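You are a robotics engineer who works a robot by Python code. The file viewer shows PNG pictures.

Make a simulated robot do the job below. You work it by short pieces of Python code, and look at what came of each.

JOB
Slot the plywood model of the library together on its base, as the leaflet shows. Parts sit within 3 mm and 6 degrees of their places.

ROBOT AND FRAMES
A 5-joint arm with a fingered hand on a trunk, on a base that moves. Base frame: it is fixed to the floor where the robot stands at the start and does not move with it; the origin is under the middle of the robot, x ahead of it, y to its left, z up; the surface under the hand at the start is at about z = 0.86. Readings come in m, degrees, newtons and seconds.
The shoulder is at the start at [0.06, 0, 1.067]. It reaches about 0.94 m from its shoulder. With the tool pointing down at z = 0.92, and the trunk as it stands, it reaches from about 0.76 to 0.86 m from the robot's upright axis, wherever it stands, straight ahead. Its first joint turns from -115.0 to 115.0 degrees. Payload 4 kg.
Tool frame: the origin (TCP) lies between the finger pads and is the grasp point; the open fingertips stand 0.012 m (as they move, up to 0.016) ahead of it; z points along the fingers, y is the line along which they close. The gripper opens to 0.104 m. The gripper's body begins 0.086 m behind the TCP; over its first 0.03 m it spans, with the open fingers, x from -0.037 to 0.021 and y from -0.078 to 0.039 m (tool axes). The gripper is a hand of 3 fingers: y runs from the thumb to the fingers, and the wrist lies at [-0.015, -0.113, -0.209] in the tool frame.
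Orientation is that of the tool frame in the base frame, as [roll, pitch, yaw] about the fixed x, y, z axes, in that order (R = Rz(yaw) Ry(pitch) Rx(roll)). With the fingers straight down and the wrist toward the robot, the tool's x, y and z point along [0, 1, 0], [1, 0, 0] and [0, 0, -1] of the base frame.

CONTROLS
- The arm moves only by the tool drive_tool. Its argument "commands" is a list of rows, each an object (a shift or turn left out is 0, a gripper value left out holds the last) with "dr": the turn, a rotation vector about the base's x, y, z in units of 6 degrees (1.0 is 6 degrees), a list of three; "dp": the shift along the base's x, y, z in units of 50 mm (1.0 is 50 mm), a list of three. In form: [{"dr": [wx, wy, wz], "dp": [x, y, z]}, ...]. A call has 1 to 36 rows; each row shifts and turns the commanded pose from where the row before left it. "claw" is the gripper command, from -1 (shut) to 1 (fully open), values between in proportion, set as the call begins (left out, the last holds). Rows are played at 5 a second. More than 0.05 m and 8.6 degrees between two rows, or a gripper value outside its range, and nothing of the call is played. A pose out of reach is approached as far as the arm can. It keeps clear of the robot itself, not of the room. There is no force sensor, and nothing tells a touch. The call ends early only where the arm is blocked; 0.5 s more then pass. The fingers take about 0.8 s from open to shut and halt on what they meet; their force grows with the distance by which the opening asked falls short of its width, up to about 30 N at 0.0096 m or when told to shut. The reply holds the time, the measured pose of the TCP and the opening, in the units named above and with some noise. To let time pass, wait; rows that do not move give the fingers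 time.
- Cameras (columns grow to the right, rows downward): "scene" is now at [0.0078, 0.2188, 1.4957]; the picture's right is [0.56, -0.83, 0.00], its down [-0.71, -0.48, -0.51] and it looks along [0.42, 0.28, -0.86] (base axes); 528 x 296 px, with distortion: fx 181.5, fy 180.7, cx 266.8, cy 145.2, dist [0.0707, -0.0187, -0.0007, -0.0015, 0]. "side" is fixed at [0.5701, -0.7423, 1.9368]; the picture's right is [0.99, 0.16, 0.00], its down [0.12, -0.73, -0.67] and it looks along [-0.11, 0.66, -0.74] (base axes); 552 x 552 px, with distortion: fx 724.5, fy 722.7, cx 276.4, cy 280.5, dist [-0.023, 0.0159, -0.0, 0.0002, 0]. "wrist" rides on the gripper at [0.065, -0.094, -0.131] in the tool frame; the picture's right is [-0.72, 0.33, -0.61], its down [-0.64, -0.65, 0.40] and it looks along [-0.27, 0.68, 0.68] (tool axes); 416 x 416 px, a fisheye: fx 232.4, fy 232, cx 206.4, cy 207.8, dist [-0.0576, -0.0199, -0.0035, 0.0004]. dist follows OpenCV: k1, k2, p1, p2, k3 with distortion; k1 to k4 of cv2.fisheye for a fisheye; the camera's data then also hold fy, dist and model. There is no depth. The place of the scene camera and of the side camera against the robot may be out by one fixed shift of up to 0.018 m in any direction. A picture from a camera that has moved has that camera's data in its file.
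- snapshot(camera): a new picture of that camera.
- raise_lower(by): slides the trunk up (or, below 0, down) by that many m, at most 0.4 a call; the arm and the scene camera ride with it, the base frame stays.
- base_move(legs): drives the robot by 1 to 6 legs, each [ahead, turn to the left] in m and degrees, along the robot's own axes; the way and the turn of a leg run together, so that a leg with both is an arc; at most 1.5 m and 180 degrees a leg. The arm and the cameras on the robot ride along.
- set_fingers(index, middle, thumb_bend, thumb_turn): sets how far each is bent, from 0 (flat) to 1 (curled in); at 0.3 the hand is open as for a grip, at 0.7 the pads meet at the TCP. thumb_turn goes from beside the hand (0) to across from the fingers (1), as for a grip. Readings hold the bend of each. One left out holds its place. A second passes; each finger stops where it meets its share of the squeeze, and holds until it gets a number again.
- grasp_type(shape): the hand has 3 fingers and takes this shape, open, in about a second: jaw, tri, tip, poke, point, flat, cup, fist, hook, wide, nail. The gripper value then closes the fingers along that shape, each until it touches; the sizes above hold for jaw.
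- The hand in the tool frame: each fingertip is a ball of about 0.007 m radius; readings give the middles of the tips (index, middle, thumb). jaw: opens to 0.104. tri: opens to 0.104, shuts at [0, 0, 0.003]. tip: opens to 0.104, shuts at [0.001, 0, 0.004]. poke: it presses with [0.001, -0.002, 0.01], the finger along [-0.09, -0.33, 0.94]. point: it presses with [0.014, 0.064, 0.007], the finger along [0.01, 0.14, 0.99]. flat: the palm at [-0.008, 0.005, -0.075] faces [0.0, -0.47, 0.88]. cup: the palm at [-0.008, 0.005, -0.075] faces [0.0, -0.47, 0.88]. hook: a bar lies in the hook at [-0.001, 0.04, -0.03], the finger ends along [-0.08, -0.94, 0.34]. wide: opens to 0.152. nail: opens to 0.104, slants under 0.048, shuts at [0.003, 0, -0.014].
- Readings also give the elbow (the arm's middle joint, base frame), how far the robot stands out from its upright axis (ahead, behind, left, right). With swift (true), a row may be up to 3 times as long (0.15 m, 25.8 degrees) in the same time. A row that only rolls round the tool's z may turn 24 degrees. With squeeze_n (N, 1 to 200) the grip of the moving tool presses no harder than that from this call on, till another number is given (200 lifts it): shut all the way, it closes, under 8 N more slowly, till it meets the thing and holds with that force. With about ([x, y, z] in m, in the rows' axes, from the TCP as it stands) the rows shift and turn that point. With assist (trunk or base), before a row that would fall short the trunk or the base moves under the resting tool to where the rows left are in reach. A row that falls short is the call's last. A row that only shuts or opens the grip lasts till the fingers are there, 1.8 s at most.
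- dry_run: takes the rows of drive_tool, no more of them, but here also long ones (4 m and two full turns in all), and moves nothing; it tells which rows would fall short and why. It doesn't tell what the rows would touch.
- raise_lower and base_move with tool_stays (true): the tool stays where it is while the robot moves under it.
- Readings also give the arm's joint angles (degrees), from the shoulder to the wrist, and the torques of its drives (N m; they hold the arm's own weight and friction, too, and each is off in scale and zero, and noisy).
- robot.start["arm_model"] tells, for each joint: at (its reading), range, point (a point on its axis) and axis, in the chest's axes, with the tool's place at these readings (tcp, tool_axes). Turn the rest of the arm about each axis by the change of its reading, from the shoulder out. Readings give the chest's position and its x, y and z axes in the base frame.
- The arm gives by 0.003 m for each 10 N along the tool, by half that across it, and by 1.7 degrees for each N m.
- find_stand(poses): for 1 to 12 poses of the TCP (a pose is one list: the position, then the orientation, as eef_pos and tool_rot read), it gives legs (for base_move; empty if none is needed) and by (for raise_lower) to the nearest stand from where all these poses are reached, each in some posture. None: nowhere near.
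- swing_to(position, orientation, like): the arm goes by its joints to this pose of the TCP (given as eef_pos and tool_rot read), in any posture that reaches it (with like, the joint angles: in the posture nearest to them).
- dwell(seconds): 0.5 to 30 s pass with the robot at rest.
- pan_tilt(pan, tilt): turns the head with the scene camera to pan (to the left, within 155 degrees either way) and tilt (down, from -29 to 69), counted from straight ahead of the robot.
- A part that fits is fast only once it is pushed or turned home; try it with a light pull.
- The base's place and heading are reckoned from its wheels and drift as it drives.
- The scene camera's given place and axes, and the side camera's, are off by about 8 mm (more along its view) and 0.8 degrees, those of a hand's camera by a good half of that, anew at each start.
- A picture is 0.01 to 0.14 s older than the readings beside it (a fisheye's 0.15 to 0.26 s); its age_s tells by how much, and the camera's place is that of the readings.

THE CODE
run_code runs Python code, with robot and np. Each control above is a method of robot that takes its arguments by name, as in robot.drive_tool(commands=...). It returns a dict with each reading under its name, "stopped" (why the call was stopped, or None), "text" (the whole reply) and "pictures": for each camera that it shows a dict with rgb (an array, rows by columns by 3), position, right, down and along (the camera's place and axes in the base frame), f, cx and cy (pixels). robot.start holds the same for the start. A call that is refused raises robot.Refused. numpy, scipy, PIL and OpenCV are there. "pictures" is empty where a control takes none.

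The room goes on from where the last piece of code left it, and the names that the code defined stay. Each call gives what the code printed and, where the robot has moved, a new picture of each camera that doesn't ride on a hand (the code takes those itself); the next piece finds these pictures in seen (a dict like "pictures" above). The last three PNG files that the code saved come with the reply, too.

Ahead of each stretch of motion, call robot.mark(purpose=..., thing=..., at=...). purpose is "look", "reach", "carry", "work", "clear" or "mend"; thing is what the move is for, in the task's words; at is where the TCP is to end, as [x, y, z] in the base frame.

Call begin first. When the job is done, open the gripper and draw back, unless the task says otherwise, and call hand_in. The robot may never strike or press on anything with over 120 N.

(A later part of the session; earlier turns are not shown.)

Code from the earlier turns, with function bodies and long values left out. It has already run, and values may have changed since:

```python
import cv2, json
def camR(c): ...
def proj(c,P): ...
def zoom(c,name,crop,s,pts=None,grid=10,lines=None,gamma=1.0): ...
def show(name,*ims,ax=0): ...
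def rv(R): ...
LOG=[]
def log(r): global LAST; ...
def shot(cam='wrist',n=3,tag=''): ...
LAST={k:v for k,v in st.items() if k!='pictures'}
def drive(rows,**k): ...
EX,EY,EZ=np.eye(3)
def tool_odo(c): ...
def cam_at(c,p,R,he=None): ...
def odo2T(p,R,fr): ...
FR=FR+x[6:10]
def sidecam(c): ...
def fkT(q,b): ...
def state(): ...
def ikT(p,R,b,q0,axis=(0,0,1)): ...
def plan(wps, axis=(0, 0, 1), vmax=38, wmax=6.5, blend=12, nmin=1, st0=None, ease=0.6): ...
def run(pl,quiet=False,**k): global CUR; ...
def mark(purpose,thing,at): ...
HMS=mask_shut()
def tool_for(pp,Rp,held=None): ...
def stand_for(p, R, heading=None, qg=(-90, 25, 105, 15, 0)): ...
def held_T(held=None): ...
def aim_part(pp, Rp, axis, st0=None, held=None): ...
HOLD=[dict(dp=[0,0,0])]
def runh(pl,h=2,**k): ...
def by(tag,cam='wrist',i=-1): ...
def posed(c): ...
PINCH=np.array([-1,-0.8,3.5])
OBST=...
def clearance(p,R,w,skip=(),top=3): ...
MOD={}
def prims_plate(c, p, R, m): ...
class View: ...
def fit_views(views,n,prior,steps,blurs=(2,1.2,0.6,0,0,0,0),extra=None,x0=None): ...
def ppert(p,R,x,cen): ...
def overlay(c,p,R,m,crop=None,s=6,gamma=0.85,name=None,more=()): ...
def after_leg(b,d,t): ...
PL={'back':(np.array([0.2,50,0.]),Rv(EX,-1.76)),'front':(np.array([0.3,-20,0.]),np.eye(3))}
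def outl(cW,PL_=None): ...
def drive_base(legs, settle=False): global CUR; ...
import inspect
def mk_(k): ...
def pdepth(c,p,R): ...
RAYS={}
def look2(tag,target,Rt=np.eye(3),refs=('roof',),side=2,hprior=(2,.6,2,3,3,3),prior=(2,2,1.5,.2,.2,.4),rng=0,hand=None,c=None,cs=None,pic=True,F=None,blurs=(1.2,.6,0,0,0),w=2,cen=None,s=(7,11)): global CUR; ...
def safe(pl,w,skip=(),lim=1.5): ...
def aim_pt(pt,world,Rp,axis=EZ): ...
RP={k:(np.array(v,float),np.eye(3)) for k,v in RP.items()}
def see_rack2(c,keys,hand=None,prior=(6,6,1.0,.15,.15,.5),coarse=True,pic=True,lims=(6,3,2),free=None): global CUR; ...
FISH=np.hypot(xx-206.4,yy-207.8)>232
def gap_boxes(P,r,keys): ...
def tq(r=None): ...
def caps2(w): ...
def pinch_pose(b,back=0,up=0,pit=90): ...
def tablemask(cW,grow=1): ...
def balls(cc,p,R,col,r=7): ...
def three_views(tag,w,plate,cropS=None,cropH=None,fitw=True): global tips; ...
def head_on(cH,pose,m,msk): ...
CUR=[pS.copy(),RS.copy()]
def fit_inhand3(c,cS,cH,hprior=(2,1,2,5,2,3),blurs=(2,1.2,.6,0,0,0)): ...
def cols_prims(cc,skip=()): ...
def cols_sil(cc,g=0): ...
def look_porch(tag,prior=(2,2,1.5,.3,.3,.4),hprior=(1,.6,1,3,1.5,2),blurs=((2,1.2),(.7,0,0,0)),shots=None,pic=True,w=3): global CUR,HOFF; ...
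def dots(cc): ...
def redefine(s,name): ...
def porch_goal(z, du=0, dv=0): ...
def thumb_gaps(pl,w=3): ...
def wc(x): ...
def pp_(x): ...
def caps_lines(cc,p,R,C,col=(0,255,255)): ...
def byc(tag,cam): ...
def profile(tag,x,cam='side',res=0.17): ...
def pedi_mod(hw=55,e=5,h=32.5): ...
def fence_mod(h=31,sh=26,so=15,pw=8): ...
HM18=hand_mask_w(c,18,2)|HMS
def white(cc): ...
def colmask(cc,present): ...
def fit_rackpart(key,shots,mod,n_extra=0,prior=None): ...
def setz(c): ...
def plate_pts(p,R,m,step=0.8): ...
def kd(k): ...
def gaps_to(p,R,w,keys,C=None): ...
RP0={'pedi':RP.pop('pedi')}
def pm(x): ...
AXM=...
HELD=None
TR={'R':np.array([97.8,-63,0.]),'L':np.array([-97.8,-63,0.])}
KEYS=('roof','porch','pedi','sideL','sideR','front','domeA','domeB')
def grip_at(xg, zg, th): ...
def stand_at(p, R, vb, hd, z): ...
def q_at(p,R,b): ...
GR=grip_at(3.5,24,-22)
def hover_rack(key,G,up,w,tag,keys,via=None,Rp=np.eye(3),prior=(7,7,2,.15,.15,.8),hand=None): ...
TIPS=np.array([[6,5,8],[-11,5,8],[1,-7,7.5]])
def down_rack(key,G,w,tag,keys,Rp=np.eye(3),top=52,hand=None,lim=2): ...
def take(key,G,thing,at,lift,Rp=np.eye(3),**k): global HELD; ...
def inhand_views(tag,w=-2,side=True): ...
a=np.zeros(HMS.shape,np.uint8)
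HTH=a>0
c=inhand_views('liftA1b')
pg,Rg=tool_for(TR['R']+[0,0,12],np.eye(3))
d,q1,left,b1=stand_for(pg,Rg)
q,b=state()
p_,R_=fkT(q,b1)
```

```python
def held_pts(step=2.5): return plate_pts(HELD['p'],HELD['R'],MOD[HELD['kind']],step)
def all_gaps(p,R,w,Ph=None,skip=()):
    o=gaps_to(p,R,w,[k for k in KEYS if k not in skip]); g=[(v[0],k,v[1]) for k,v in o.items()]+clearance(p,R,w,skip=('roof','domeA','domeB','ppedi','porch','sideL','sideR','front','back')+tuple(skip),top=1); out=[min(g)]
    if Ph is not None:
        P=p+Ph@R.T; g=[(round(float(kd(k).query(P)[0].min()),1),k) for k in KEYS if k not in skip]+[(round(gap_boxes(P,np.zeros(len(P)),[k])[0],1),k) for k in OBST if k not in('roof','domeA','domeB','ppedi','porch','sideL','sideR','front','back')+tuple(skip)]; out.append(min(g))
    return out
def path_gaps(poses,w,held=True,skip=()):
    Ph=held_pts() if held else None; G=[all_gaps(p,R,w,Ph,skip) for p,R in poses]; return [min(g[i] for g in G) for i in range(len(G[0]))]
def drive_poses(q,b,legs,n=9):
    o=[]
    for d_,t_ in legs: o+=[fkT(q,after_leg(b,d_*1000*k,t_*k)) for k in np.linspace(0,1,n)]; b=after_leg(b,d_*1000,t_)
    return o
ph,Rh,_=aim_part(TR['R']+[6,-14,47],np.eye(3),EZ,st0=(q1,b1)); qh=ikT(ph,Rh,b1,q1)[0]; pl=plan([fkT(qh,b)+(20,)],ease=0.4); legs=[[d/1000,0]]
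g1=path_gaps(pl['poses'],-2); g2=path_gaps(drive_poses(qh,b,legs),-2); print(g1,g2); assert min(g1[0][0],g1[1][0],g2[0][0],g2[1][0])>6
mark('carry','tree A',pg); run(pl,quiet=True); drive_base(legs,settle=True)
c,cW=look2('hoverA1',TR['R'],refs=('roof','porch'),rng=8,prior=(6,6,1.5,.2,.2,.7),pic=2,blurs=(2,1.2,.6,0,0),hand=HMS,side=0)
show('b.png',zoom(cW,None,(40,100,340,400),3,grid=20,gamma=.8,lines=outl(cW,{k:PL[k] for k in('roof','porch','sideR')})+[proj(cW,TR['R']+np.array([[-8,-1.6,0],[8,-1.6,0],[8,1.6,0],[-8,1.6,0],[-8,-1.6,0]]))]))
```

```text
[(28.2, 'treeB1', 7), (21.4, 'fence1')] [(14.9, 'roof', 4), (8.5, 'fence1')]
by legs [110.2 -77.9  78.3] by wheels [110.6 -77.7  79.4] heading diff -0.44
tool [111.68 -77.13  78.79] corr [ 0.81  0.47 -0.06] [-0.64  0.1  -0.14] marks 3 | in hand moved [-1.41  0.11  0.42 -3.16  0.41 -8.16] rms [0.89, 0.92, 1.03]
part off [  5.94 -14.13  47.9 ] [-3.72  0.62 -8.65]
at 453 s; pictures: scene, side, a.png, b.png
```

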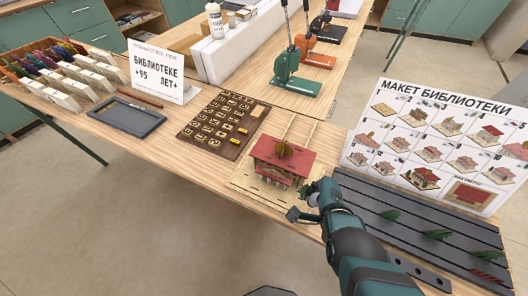

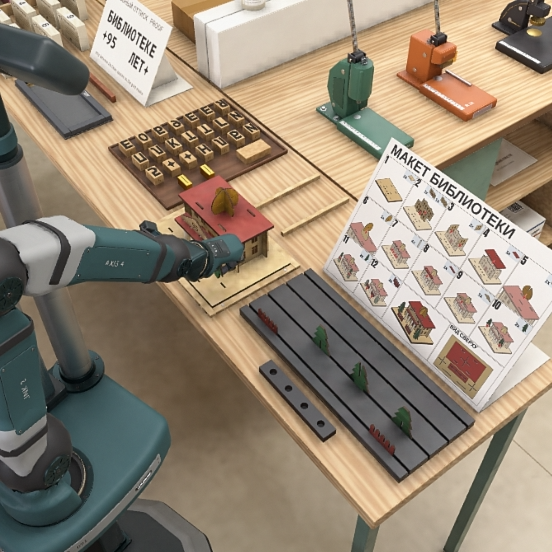

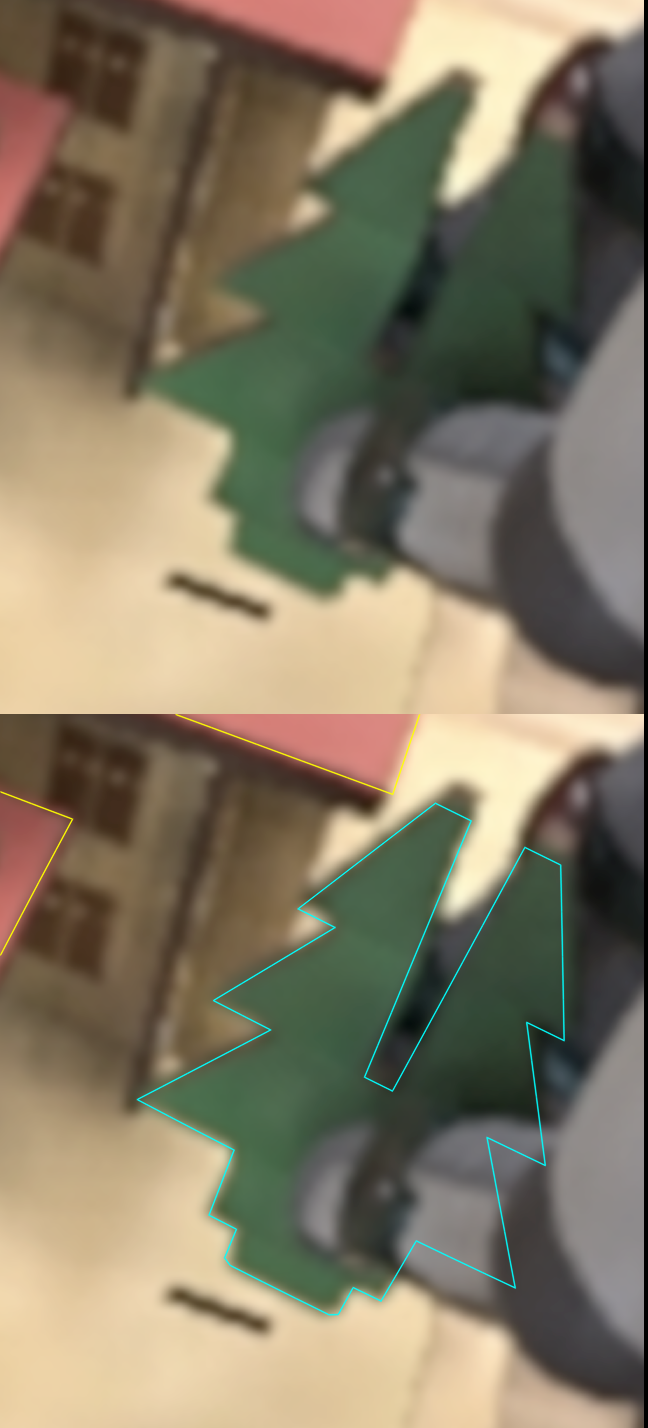

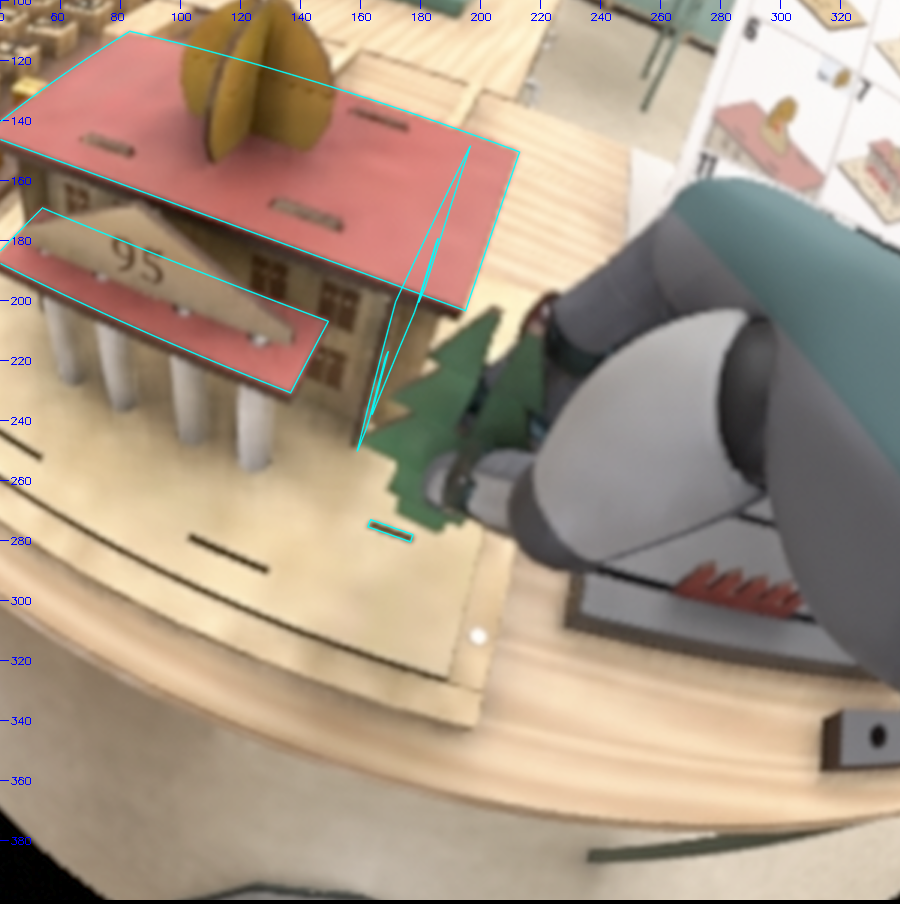

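```python
s_=inspect.getsource(look2).replace("w=2,cen=None,","w=2,cen=None,hp_=None,").replace("pf(wc(x),*part(x),m),hand|occl(cW,me,ALL),1))","pf(wc(x),*part(x),m),(hand if hp_ is None else hp_)|occl(cW,me,ALL),1))"); redefine(s_,'look2')
for r in LOG[-5:]: print(r['time'],r['bend'],r['fingertips'])
c,cW=look2('hoverA1',TR['R'],refs=('roof','porch'),c=c,hand=HMS,hp_=HTH,side=0,pic=True,hprior=(2,.4,2,4,4,4),s=(9,11))
c,cW=look2('hoverA1b',TR['R'],refs=('roof','porch'),hand=HMS,hp_=HTH,side=0,pic=True,hprior=(2,.4,2,4,4,4),s=(9,11)); print(np.round((TIPS-HELD['p'])@HELD['R'],1).tolist())
show('b.png',*[zoom(by(t),None,(150,195,240,290),7,grid=10,gamma=.7) for t in('liftA1b','hoverA1b')],ax=1)
```

```text
447.5 [0.7, 0.7, 0.69, 1.0] [[0.0067, 0.0041, 0.0038], [-0.0103, 0.0051, 0.0041], [-0.0003, -0.0067, 0.0036]]
449.4 [0.71, 0.71, 0.69, 1.0] [[0.0058, 0.0034, 0.0044], [-0.0079, 0.0049, 0.0033], [0.0002, -0.0072, 0.0021]]
450.3 [0.7, 0.71, 0.69, 1.0] [[0.0066, 0.006, 0.004], [-0.0126, 0.0042, 0.0024], [0.0018, -0.0071, 0.0029]]
452.1 [0.7, 0.71, 0.69, 1.0] [[0.0066, 0.006, 0.004], [-0.0113, 0.0046, 0.0042], [0.0018, -0.0071, 0.0029]]
452.6 [0.7, 0.71, 0.69, 1.0] [[0.0066, 0.006, 0.004], [-0.0113, 0.0046, 0.0042], [0.0014, -0.0072, 0.0015]]
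tool [111.6  -77.28  78.89] corr [-0.08 -0.15  0.06] [-0.64  0.07 -0.07] marks 3 | in hand moved [ 0.04  0.48 -0.53 -0.47 -0.07  0.1 ] rms [0.79, 0.93, 1.0]
part off [  5.97 -14.07  47.43] [-4.19  0.55 -8.61]
tool [111.57 -77.31  78.92] corr [-0.03 -0.03  0.07] [-0.63  0.04 -0.02] marks 3 | in hand moved [-0.04  0.88 -0.72 -0.49  0.02  0.45] rms [0.79, 0.92, 0.99]
part off [  5.98 -13.55  46.69] [-4.66  0.6  -8.18]
[[-1.0, 3.3, 28.0], [14.6, 4.6, 21.5], [3.9, -8.2, 24.6]]
at 453 s; pictures: a.png, b.png
```

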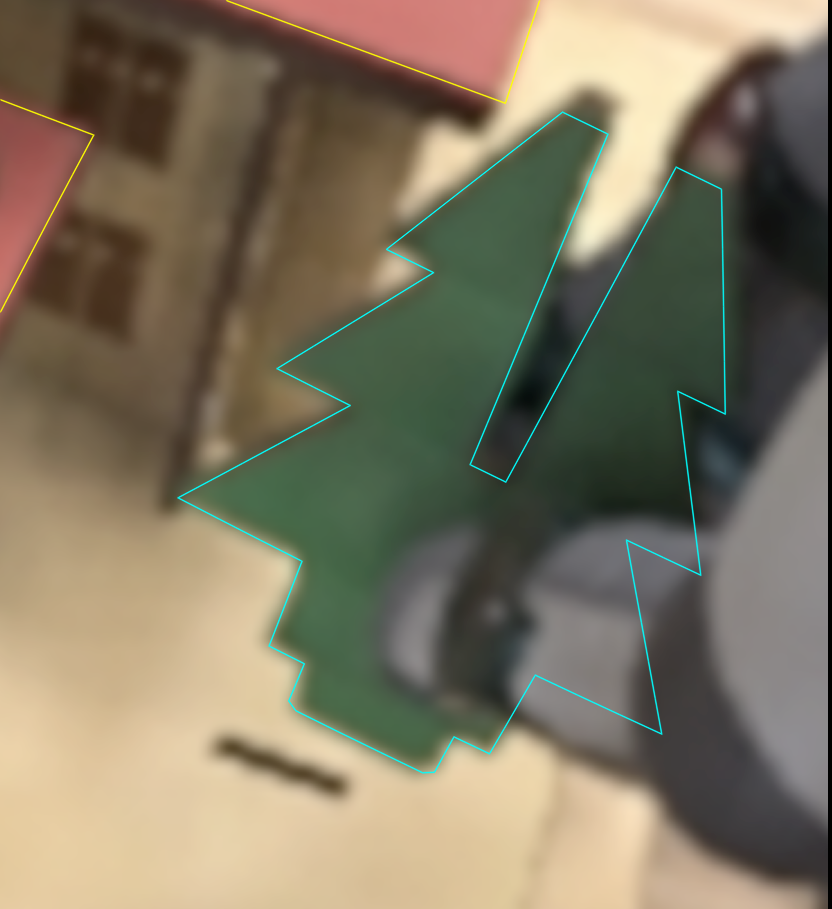

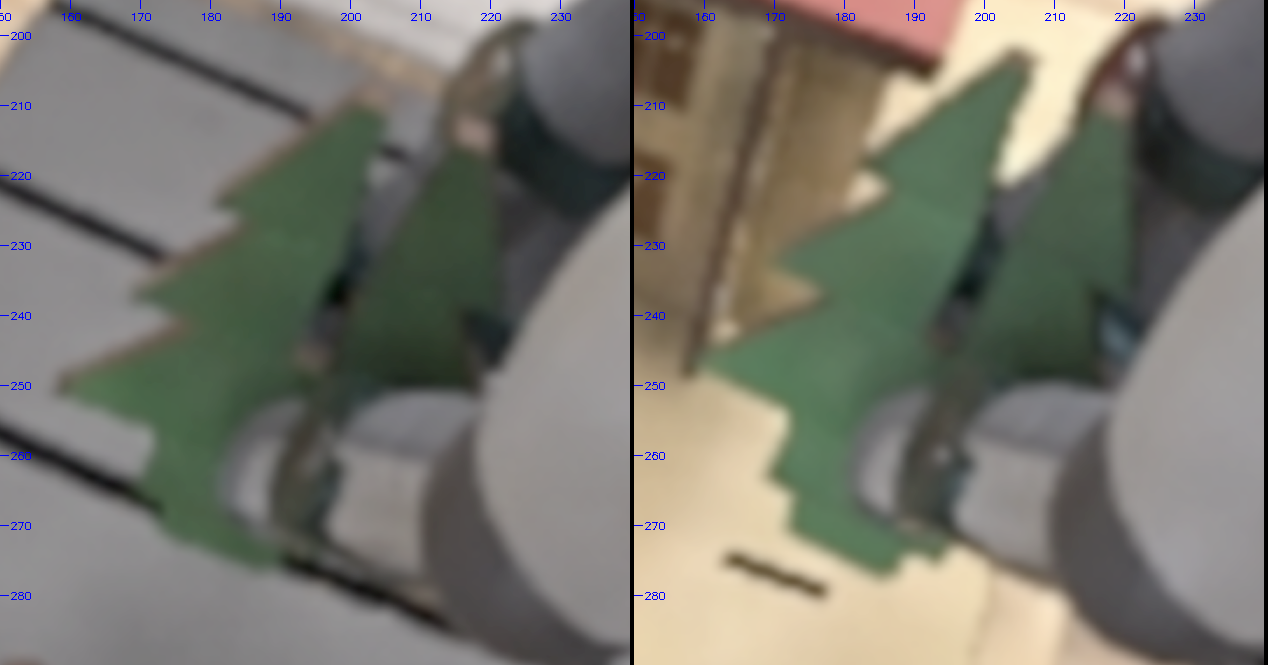

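```python
pl=plan([(CUR[0]+[0,3,-24],None,9)],ease=0.5); print(path_gaps(pl['poses'],-2)); runh(pl,3,claw=-1,squeeze_n=16); print(LAST['bend'],LAST['fingertips'])
def lookA(tag,T,refs=('roof','porch'),hprior=(1.5,.3,1.5,4,3,4),side=0,pic=True,**k):
    # the plate's middle is tied to the middle of the pinch
    a=HELD['p']; n=HELD['R'][:,1]; HELD['p']=a+n*((np.array([0,-1.0,7.5])-a)@n)
    c,cW=look2(tag,T,refs=refs,hand=HMS,hp_=HTH,side=side,pic=pic,hprior=hprior,s=(9,11),cen=HELD['R'].T@(np.array([0,-1.,7.5])-HELD['p']),**k); pT,RT_=held_T()
    print('tab tip off',np.round(pT+RT_@[0,0,-8]-T,2),'tips',np.round((TIPS-HELD['p'])@HELD['R'],1).tolist()); return c,cW
c,cW=lookA('hoverA1c',TR['R'])
```

```text
[(13.6, 'roof', 4), (14.6, 'base')]
aim [111.6 -74.3  54.9] left -0.11 rows 7
t 454.6 eef [111.2 -74.3  54.6] [174.5, -23.0, 127.1] open 0.0 q [-92.8, 3.6, 134.1, -4.9, 32.2] tq [0.15, -11.34, -7.86, -0.76, 0.08] base [0.0914, -0.2666, -32.4] chestz 1.001
[0.7, 0.71, 0.69, 1.0] [[0.0016, 0.0039, 0.0038], [-0.0113, 0.0046, 0.0042], [-0.002, -0.0074, 0.0026]]
tool [111.29 -74.26  54.93] corr [-0.04  0.32  0.13] [-0.68  0.11  0.07] marks 3 | in hand moved [1.4  0.02 0.31 3.23 0.28 2.42] rms [1.79, 0.99, 1.01]
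part off [  6.79 -11.64  23.14] [-1.44  0.77 -5.72]
tab tip off [  6.67 -11.84  15.14] tips [[-2.2, 6.0, 27.3], [13.5, 6.2, 20.9], [2.3, -6.0, 24.7]]
at 455 s; pictures: scene, side, a.png
```

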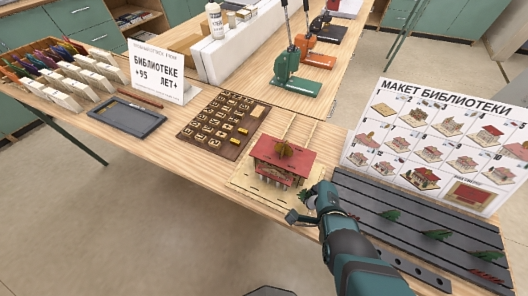

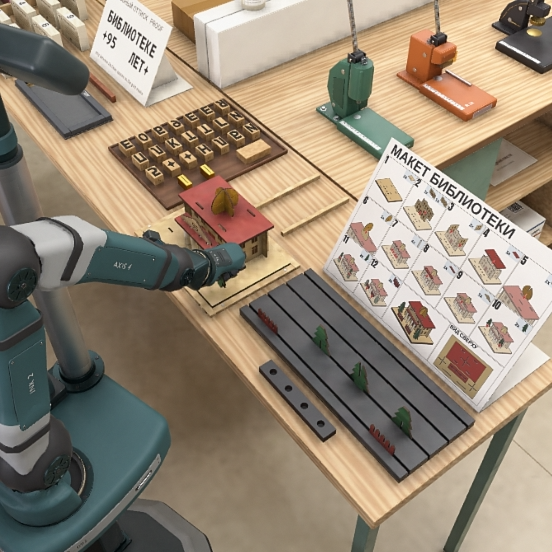

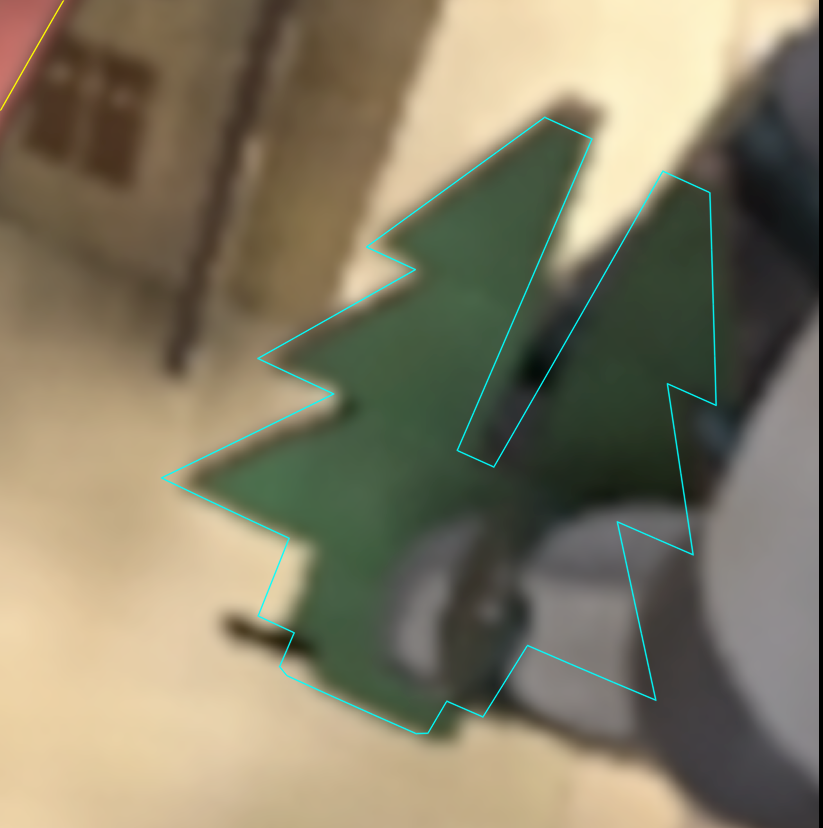

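```python
a=np.zeros(HMS.shape,np.uint8); cv2.fillPoly(a,[np.array([(179,262),(183,253),(191,248),(203,248),(217,247),(221,235),(234,218),(254,205),(258,170),(268,155),(300,152),(415,190),(415,415),(350,415),(296,272),(236,293),(219,290),(204,282),(190,277),(182,270)],np.int32)],1); HTH=a>0
c,cW=lookA('hoverA1d',TR['R'],hprior=(4,.3,3,4,3,5),blurs=(3,2.5,2,1.5,1,.6,0,0,0))
d_=np.abs(by('hoverA1d')['rgb'].astype(float)-by('hoverA1c')['rgb']).mean(2)[195:290,150:240]; print('largest change between pictures',d_.max(),np.percentile(d_,99))
show('b.png',*[zoom(by(t),None,(150,195,240,290),6,grid=10,gamma=.7) for t in('hoverA1b','hoverA1c','hoverA1d')],ax=1)
```

```text
tool [111.26 -74.43  55.05] corr [-0.03 -0.17  0.22] [-0.7   0.08 -0.06] marks 3 | in hand moved [ 1.88  0.2  -0.17 -0.14 -1.85 -0.88] rms [0.89, 0.97, 0.99]
part off [  9.46 -11.89  22.95] [-1.69 -1.11 -6.64]
tab tip off [  9.6  -12.13  14.96] tips [[-4.1, 5.6, 27.8], [11.4, 6.1, 20.8], [0.5, -6.2, 24.9]]
largest change between pictures 4.666666666666667 4.0
at 455 s; pictures: a.png, b.png
```

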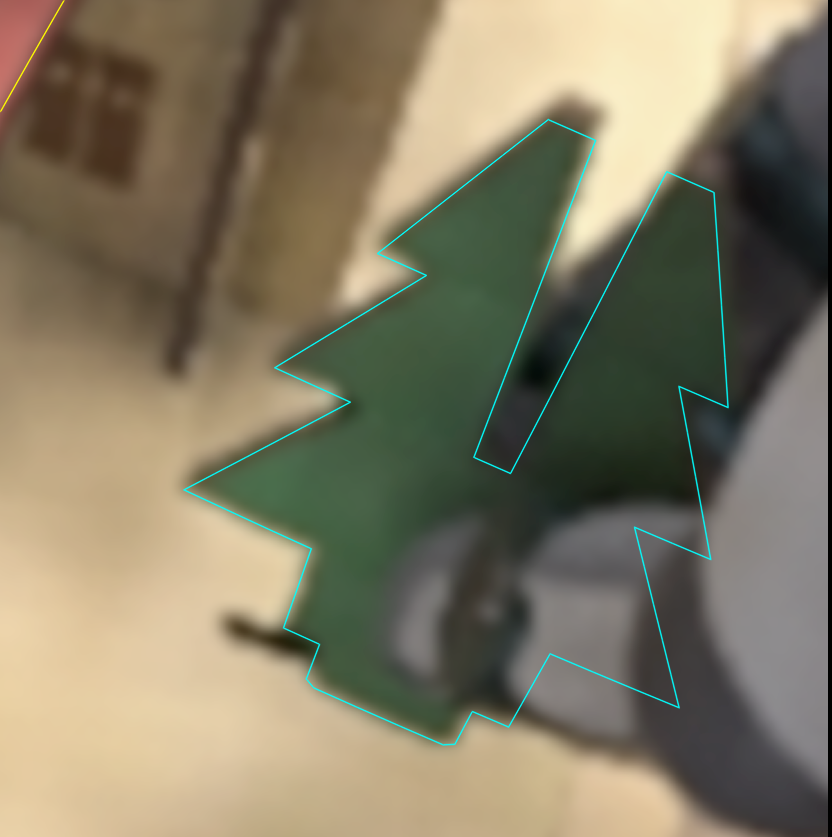

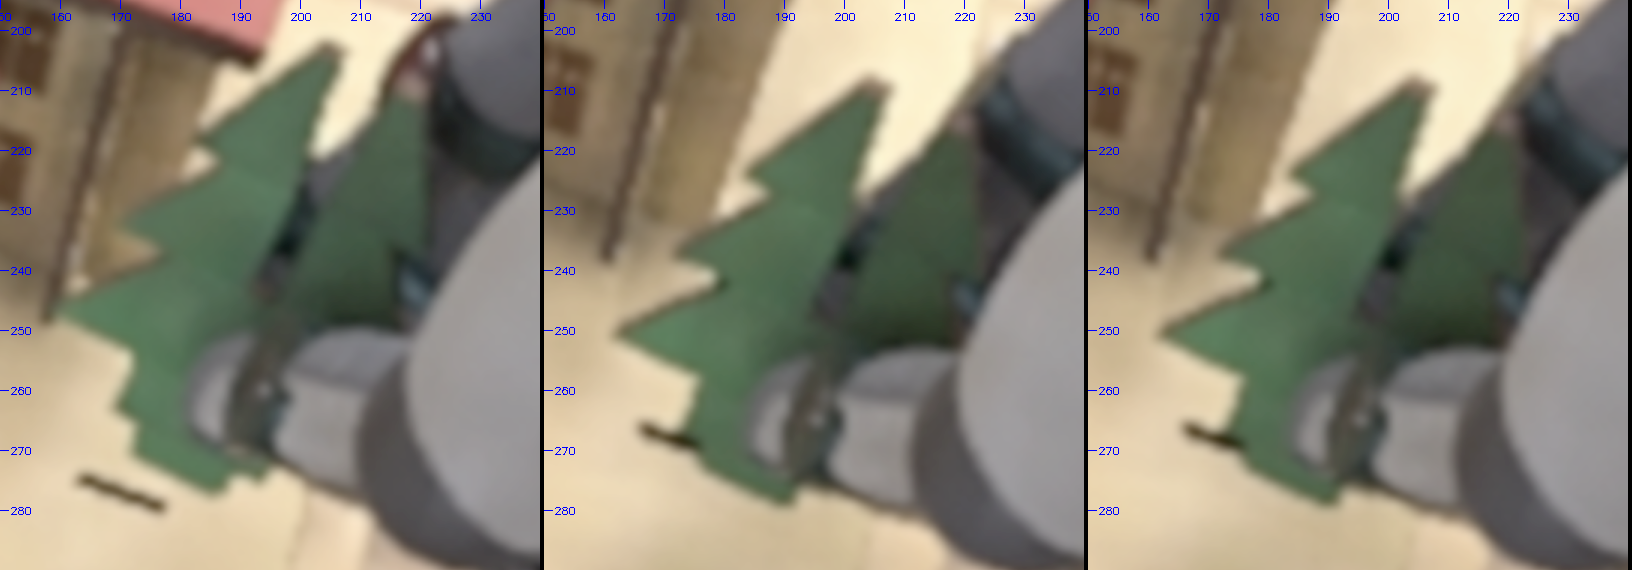

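```python
for i in range(2):
    r=log(robot.dwell(seconds=0.6)); print(r['time'],r['bend'],r['fingertips']); c,cW=lookA('hoverA1e%d'%i,TR['R'],hprior=(4,.3,3,4,3,5),blurs=(3,2.5,2,1.5,1,.6,0,0,0))
show('b.png',*[zoom(by(t),None,(150,195,240,290),6,grid=10,gamma=.7) for t in('hoverA1d','hoverA1e0','hoverA1e1')],ax=1)
```

```text
455.2 [0.7, 0.71, 0.69, 1.0] [[0.0016, 0.0039, 0.0038], [-0.0113, 0.0046, 0.0042], [-0.002, -0.0074, 0.0026]]
tool [111.26 -74.29  54.89] corr [ 0.12 -0.03  0.09] [-0.75  0.1   0.01] marks 3 | in hand moved [-0.08  0.1   0.11  0.14  0.11  0.14] rms [0.91, 0.91, 1.02]
part off [  9.31 -11.83  22.9 ] [-1.6  -0.99 -6.49]
tab tip off [  9.43 -12.06  14.9 ] tips [[-4.0, 5.8, 27.6], [11.5, 6.2, 20.7], [0.6, -6.1, 24.8]]
455.8 [0.7, 0.71, 0.69, 1.0] [[0.0016, 0.0039, 0.0038], [-0.0113, 0.0046, 0.0042], [-0.002, -0.0074, 0.0026]]
tool [111.28 -74.29  54.88] corr [-0.06  0.07  0.06] [-0.72  0.09  0.01] marks 3 | in hand moved [ 0.1  -0.02  0.11  0.04 -0.15 -0.32] rms [0.9, 0.92, 1.03]
part off [  9.48 -11.92  23.  ] [-1.53 -1.15 -6.8 ]
tab tip off [  9.62 -12.15  15.01] tips [[-4.1, 5.9, 27.5], [11.4, 6.4, 20.5], [0.5, -6.0, 24.7]]
at 456 s; pictures: scene, side, a.png, b.png
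```

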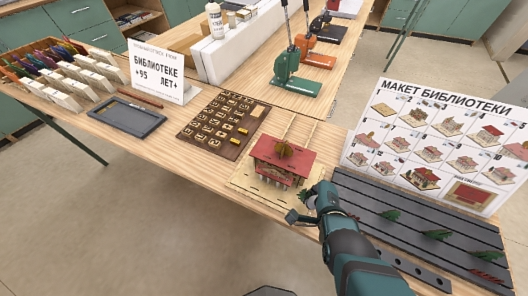

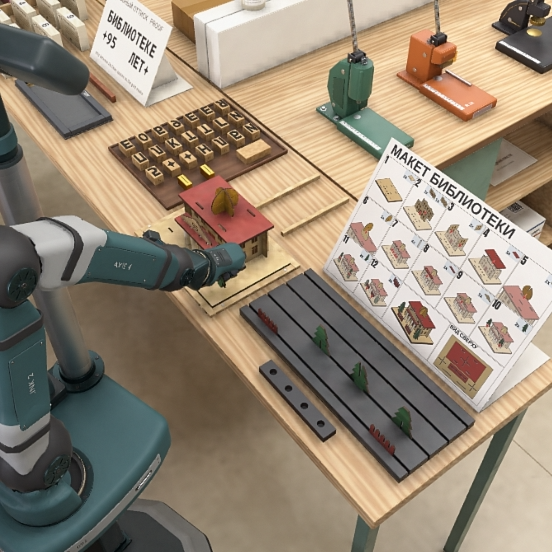

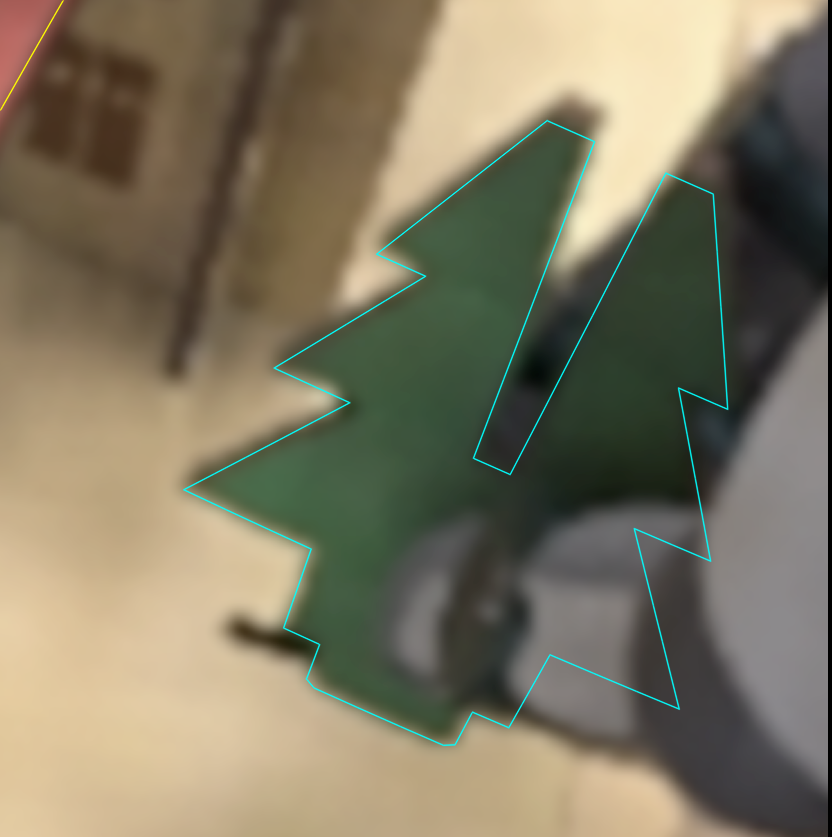

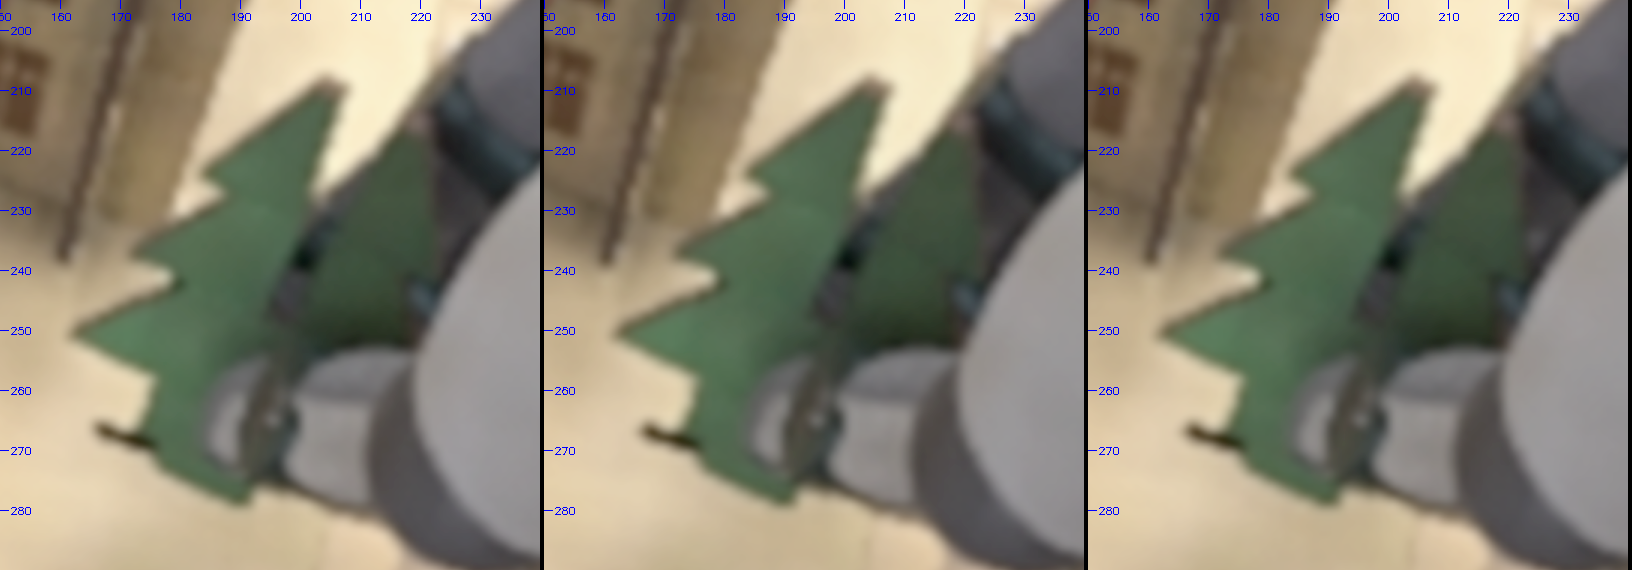

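```python
T_=TR['R']; pg,Rg=tool_for(T_+[0,0,11],np.eye(3)); d,q1,left,b1=stand_for(pg,Rg); q,b=state(); print(round(d),np.round(q1,1),left); legs=[[d/1000,0]]
g2=path_gaps(drive_poses(q,b,legs),-2); print(g2); assert min(g2[0][0],g2[1][0])>6
mark('carry','tree A',pg); drive_base(legs)
p_,R_,left=aim_part(T_+[3,-3,14],np.eye(3),EZ); pl=plan([(p_+[12,-2,5],R_,16),(p_,R_,8)],ease=0.5); g1=path_gaps(pl['poses'],-2); print(g1,left); assert min(g1[0][0],g1[1][0])>4
runh(pl,2); print(LAST['fingertips']); c,cW=lookA('hoverA1f',T_,hprior=(3,.3,2,4,3,5),blurs=(3,2.5,2,1.5,1,.6,0,0,0),rng=5,prior=(4,4,1.5,.2,.2,.6))
```

```text
59 [-100.1    8.9  131.6   -9.    33.3] -0.00985142632086409
[(13.6, 'roof', 4), (9.7, 'rack')]
by legs [168.2 -58.7  54.9] by wheels [167.6 -59.2  54.4] heading diff 0.12
[(5.8, 'roof', 5), (6.0, 'base')] -0.22920270649421629
aim [105.4 -65.7  45.8] left -0.00 rows 9
t 458.9 eef [105.6 -65.2  46.3] [173.3, -24.3, 134.2] open 0.0 q [-99.8, 7.7, 131.9, -8.4, 33.1] tq [-0.11, -12.88, -7.6, -0.87, 0.1] base [0.142, -0.2965, -32.3] chestz 1.0004
[[0.0016, 0.0039, 0.0038], [-0.0113, 0.0046, 0.0042], [-0.002, -0.0074, 0.0026]]
tool [104.51 -66.23  46.02] corr [-0.78 -1.08 -0.36] [-0.6   0.02  0.06] marks 3 | in hand moved [-0.07  0.48 -1.03 -0.58  0.02 -0.51] rms [0.77, 0.96, 1.0]
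part off [ 2.03 -3.38 13.19] [-0.82  0.04 -0.73]
tab tip off [ 2.02 -3.49  5.19] tips [[-4.1, 5.3, 28.6], [11.4, 6.0, 21.6], [0.6, -6.5, 25.7]]
at 459 s; pictures: scene, side, a.png
```

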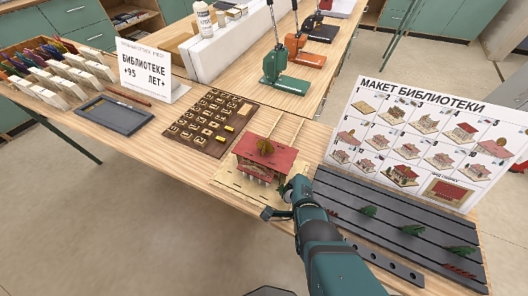

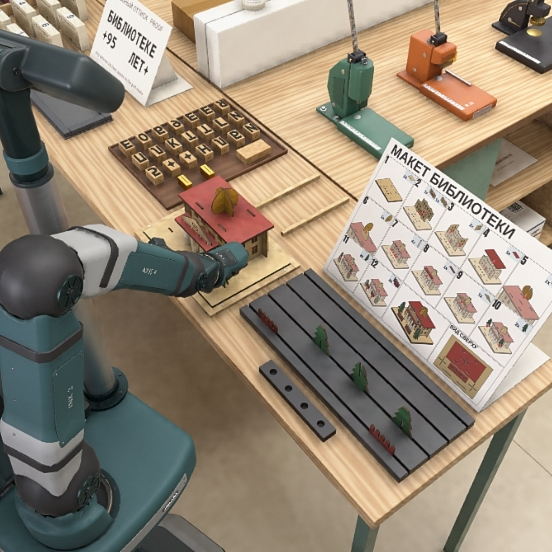

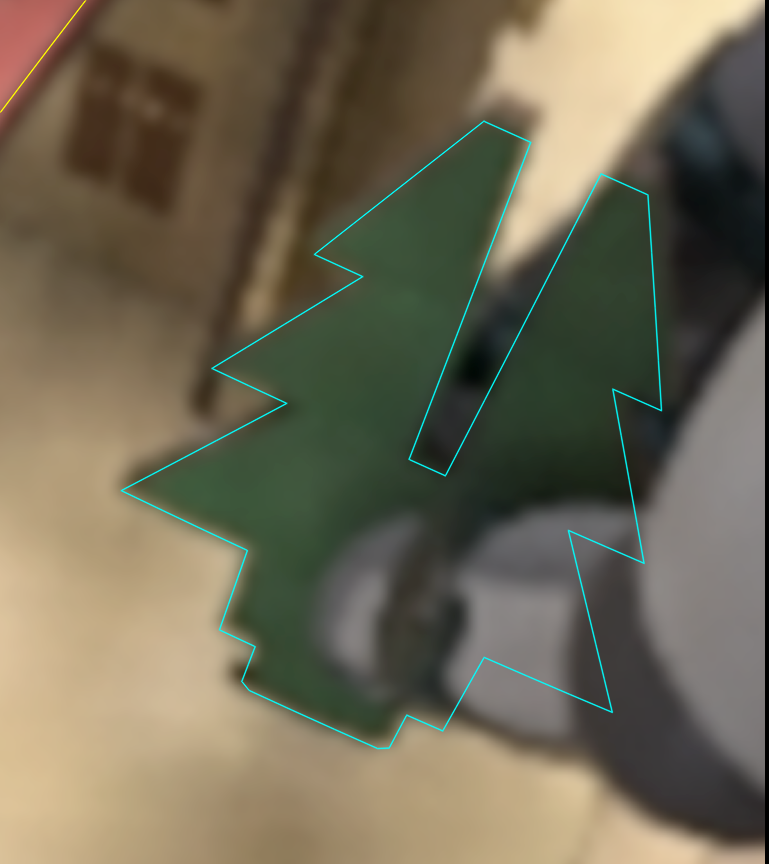

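```python
def tab_goal(T_,off,axis=EZ,tip=-8): 
    return aim_pt([0,0,tip],T_+np.array(off,float),np.eye(3),axis)
def go_tab(T_,offs,v=3,axis=EZ,h=2,tip=-8):
    pl=plan([tab_goal(T_,o,axis,tip)[:2]+(v,) for o in offs],axis=axis,ease=0.3,blend=1); t=robot.dry_run(commands=pl['rows'])['text']; assert 'every row' in t,t; return runh(pl,h)
print(tab_goal(T_,[0,0,2])[2]); go_tab(T_,[(0,-0.6,2.6)],axis=AXM); c,cW=lookA('hoverA1g',T_,hprior=(1,.3,1,2,2,2))
cs=shot('side',10,'hoverA1g'); cS=sidecam(cs); pT,RT_=held_T(); SL=lambda T_,h=8.15:T_+np.array([[-h,-1.65,0],[h,-1.65,0],[h,1.65,0],[-h,1.65,0],[-h,-1.65,0]])
def tabview(cc,T_,s,r=16):
    uv=proj(cc,T_[None])[0]; crop=tuple(np.r_[uv-r,uv+r].astype(int)); pT,RT_=held_T(); L=[np.vstack([u,u[:1]]) for l,u in prims_plate(cc,pT,RT_,MOD[HELD['kind']]) if l==1]+[(proj(cc,SL(T_,8.15 if HELD['kind']!='fence' else 15.15)),(255,0,0))]
    return np.vstack([zoom(cc,None,crop,s,grid=0,gamma=.8),zoom(cc,None,crop,s,grid=0,gamma=.8,lines=L)])
show('b.png',tabview(cW,T_,13,20),tabview(cS,T_,16),ax=1)
```

```text
-0.3026752867783306
aim [102.4 -63.9  43.4] left 0.00 rows 4
t 459.8 eef [100.1 -64.3  44.3] [172.6, -24.0, 135.0] open 0.0 q [-100.0, 8.4, 131.6, -9.4, 32.5] tq [-0.16, -13.92, -6.67, -0.72, 0.1] base [0.142, -0.2965, -32.3] chestz 1.0004
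tool [101.19 -63.46  43.55] corr [ 0.02  0.18 -0.54] [-0.65  0.08  0.12] marks 3 | in hand moved [ 0.12 -0.26  0.38 -0.12 -0.26 -1.66] rms [0.75, 0.94, 1.01]
part off [-1.   -1.11 11.08] [-0.4  -0.31 -1.75]
tab tip off [-0.95 -1.17  3.08] tips [[-4.4, 5.8, 28.3], [11.1, 7.0, 21.2], [0.7, -5.8, 25.3]]
at 460 s; pictures: scene, side, a.png, b.png
```

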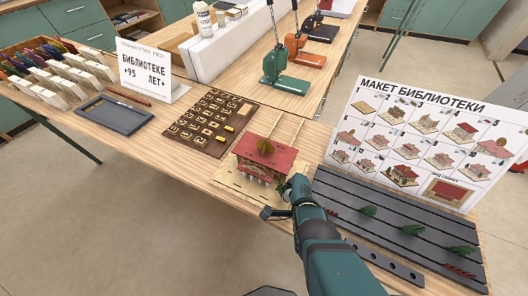

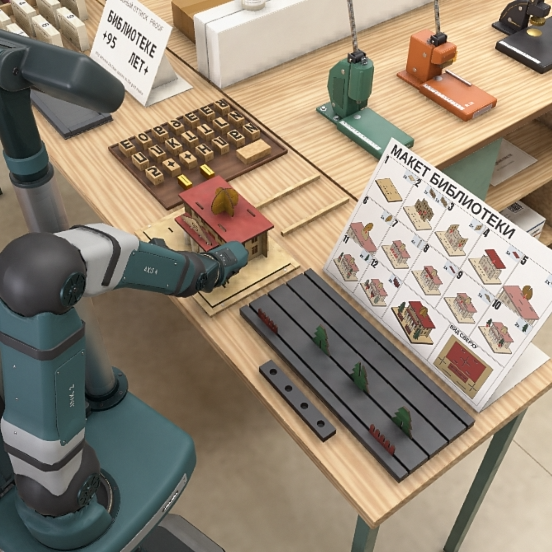

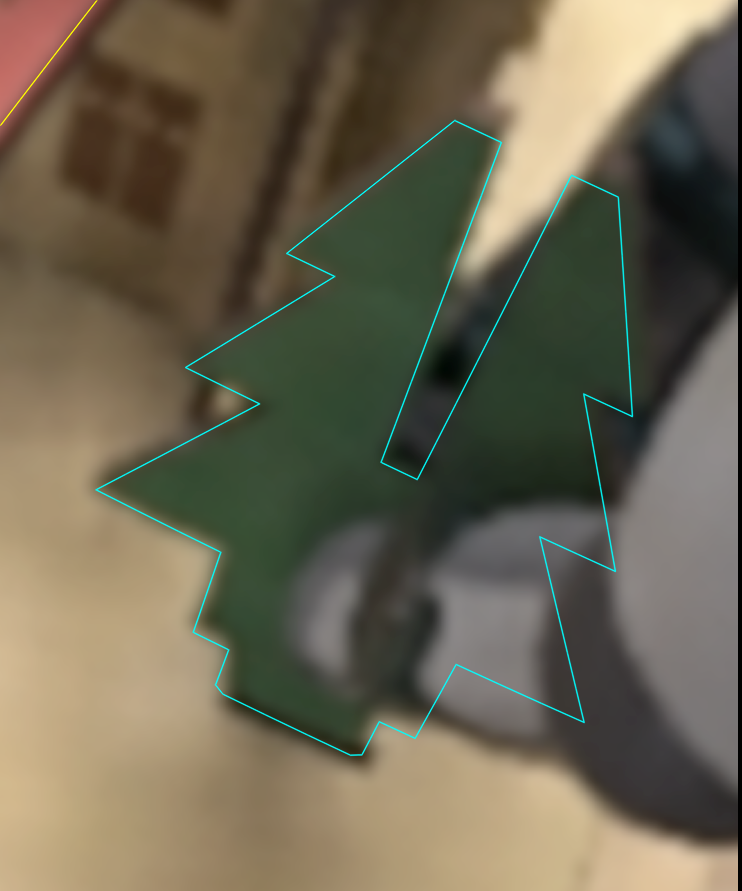

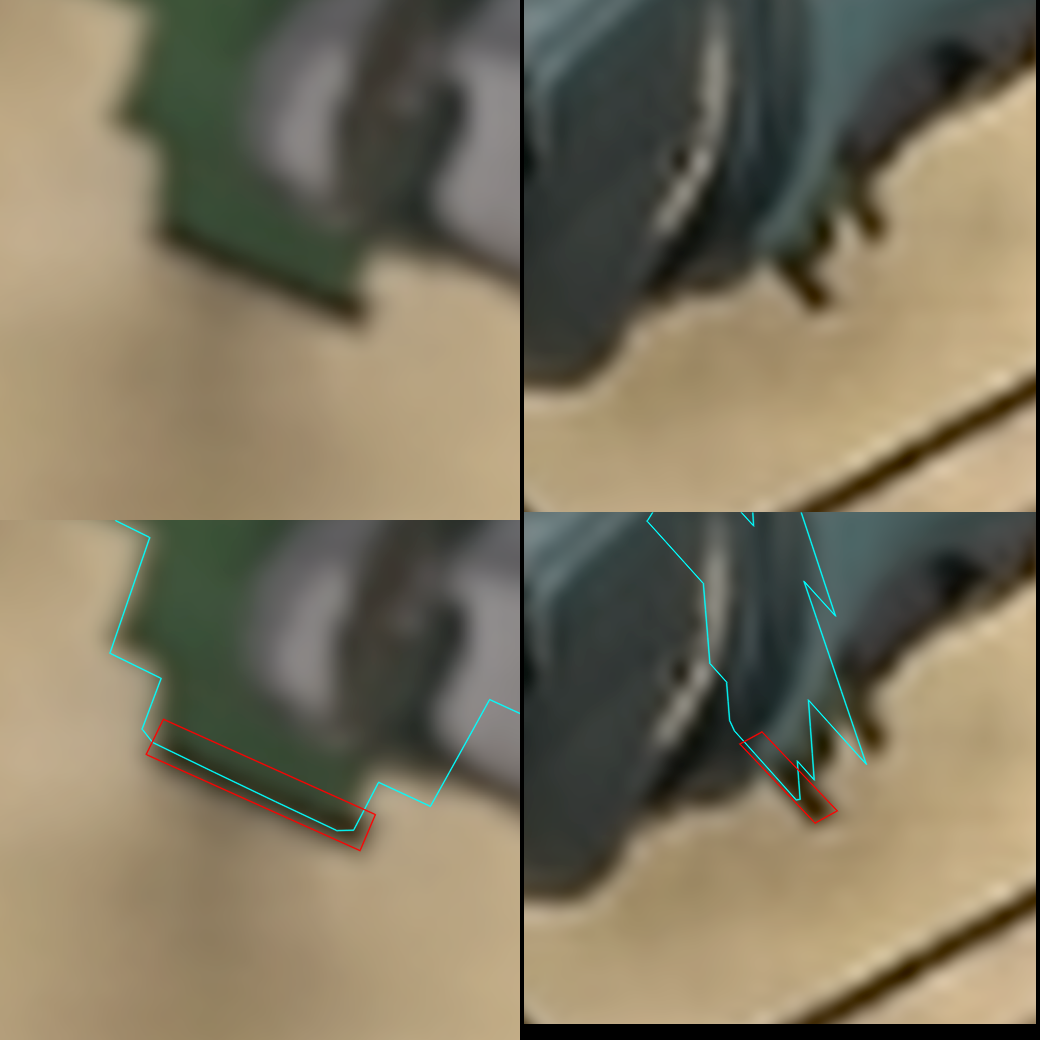

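```python
mark('work','tree A',CUR[0]-[0,0,11]); t0=tq(); pl=plan([(CUR[0]+[0.85,0.75,-2.2],None,2),(CUR[0]+[0.85,0.9,-7.2],None,2)],blend=1,ease=0.2); runh(pl,2); print('torque change',np.round(tq()-t0,2),LAST['fingertips'])
def lowmask(cW,pT,RT_,z=0.8):
    D=pdepth(cW,pT,RT_); Z=np.asarray(cW['position'])[2]+D*(RAYS[(cW['model'],cW['rgb'].shape[0])]@camR(cW))[...,2]; return Z<z
def lookIn(tag,T,hprior=(1.5,.3,1.5,3,3,3),refs=('roof','porch'),**k):
    c=shot('wrist',6,tag); po,Ro=odo2T(*tool_odo(c),FR); cW=cam_at(c,po,Ro); pT,RT_=po+Ro@HELD['p'],Ro@HELD['R']
    c,cW=look2(tag,T,c=c,refs=refs,hand=HMS,hp_=HTH|lowmask(cW,pT,RT_,T[2]+3.5),side=0,pic=True,hprior=hprior,s=(9,11),cen=HELD['R'].T@(np.array([0,-1.,7.5])-HELD['p']),**k); return c,cW
c,cW=lookIn('inA1',T_); cS=sidecam(shot('side',10,'inA1')); show('b.png',tabview(cW,T_,13,20),tabview(cS,T_,16),ax=1)
```

```text
aim [102.  -62.6  36.4] left -0.13 rows 7
t 461.3 eef [102.8 -63.3  36.3] [172.5, -24.1, 134.9] open 0.0 q [-99.9, 9.5, 132.0, -10.7, 32.4] tq [-0.24, -13.55, -6.88, -0.72, 0.07] base [0.142, -0.2965, -32.3] chestz 1.0004
torque change [-0.08  0.37 -0.21  0.   -0.03] [[0.0016, 0.0039, 0.0038], [-0.0113, 0.0046, 0.0042], [-0.0014, -0.0073, 0.0022]]
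tool [102.32 -63.03  36.23] corr [-0.43 -0.17  0.16] [-0.62 -0.01  0.03] marks 3 | in hand moved [-0.26 -0.07  0.75  1.95  0.16  1.66] rms [0.67, 1.0, 0.88]
part off [-0.14  0.17  4.51] [ 1.67 -0.24 -0.2 ]
at 461 s; pictures: scene, side, a.png, b.png
```

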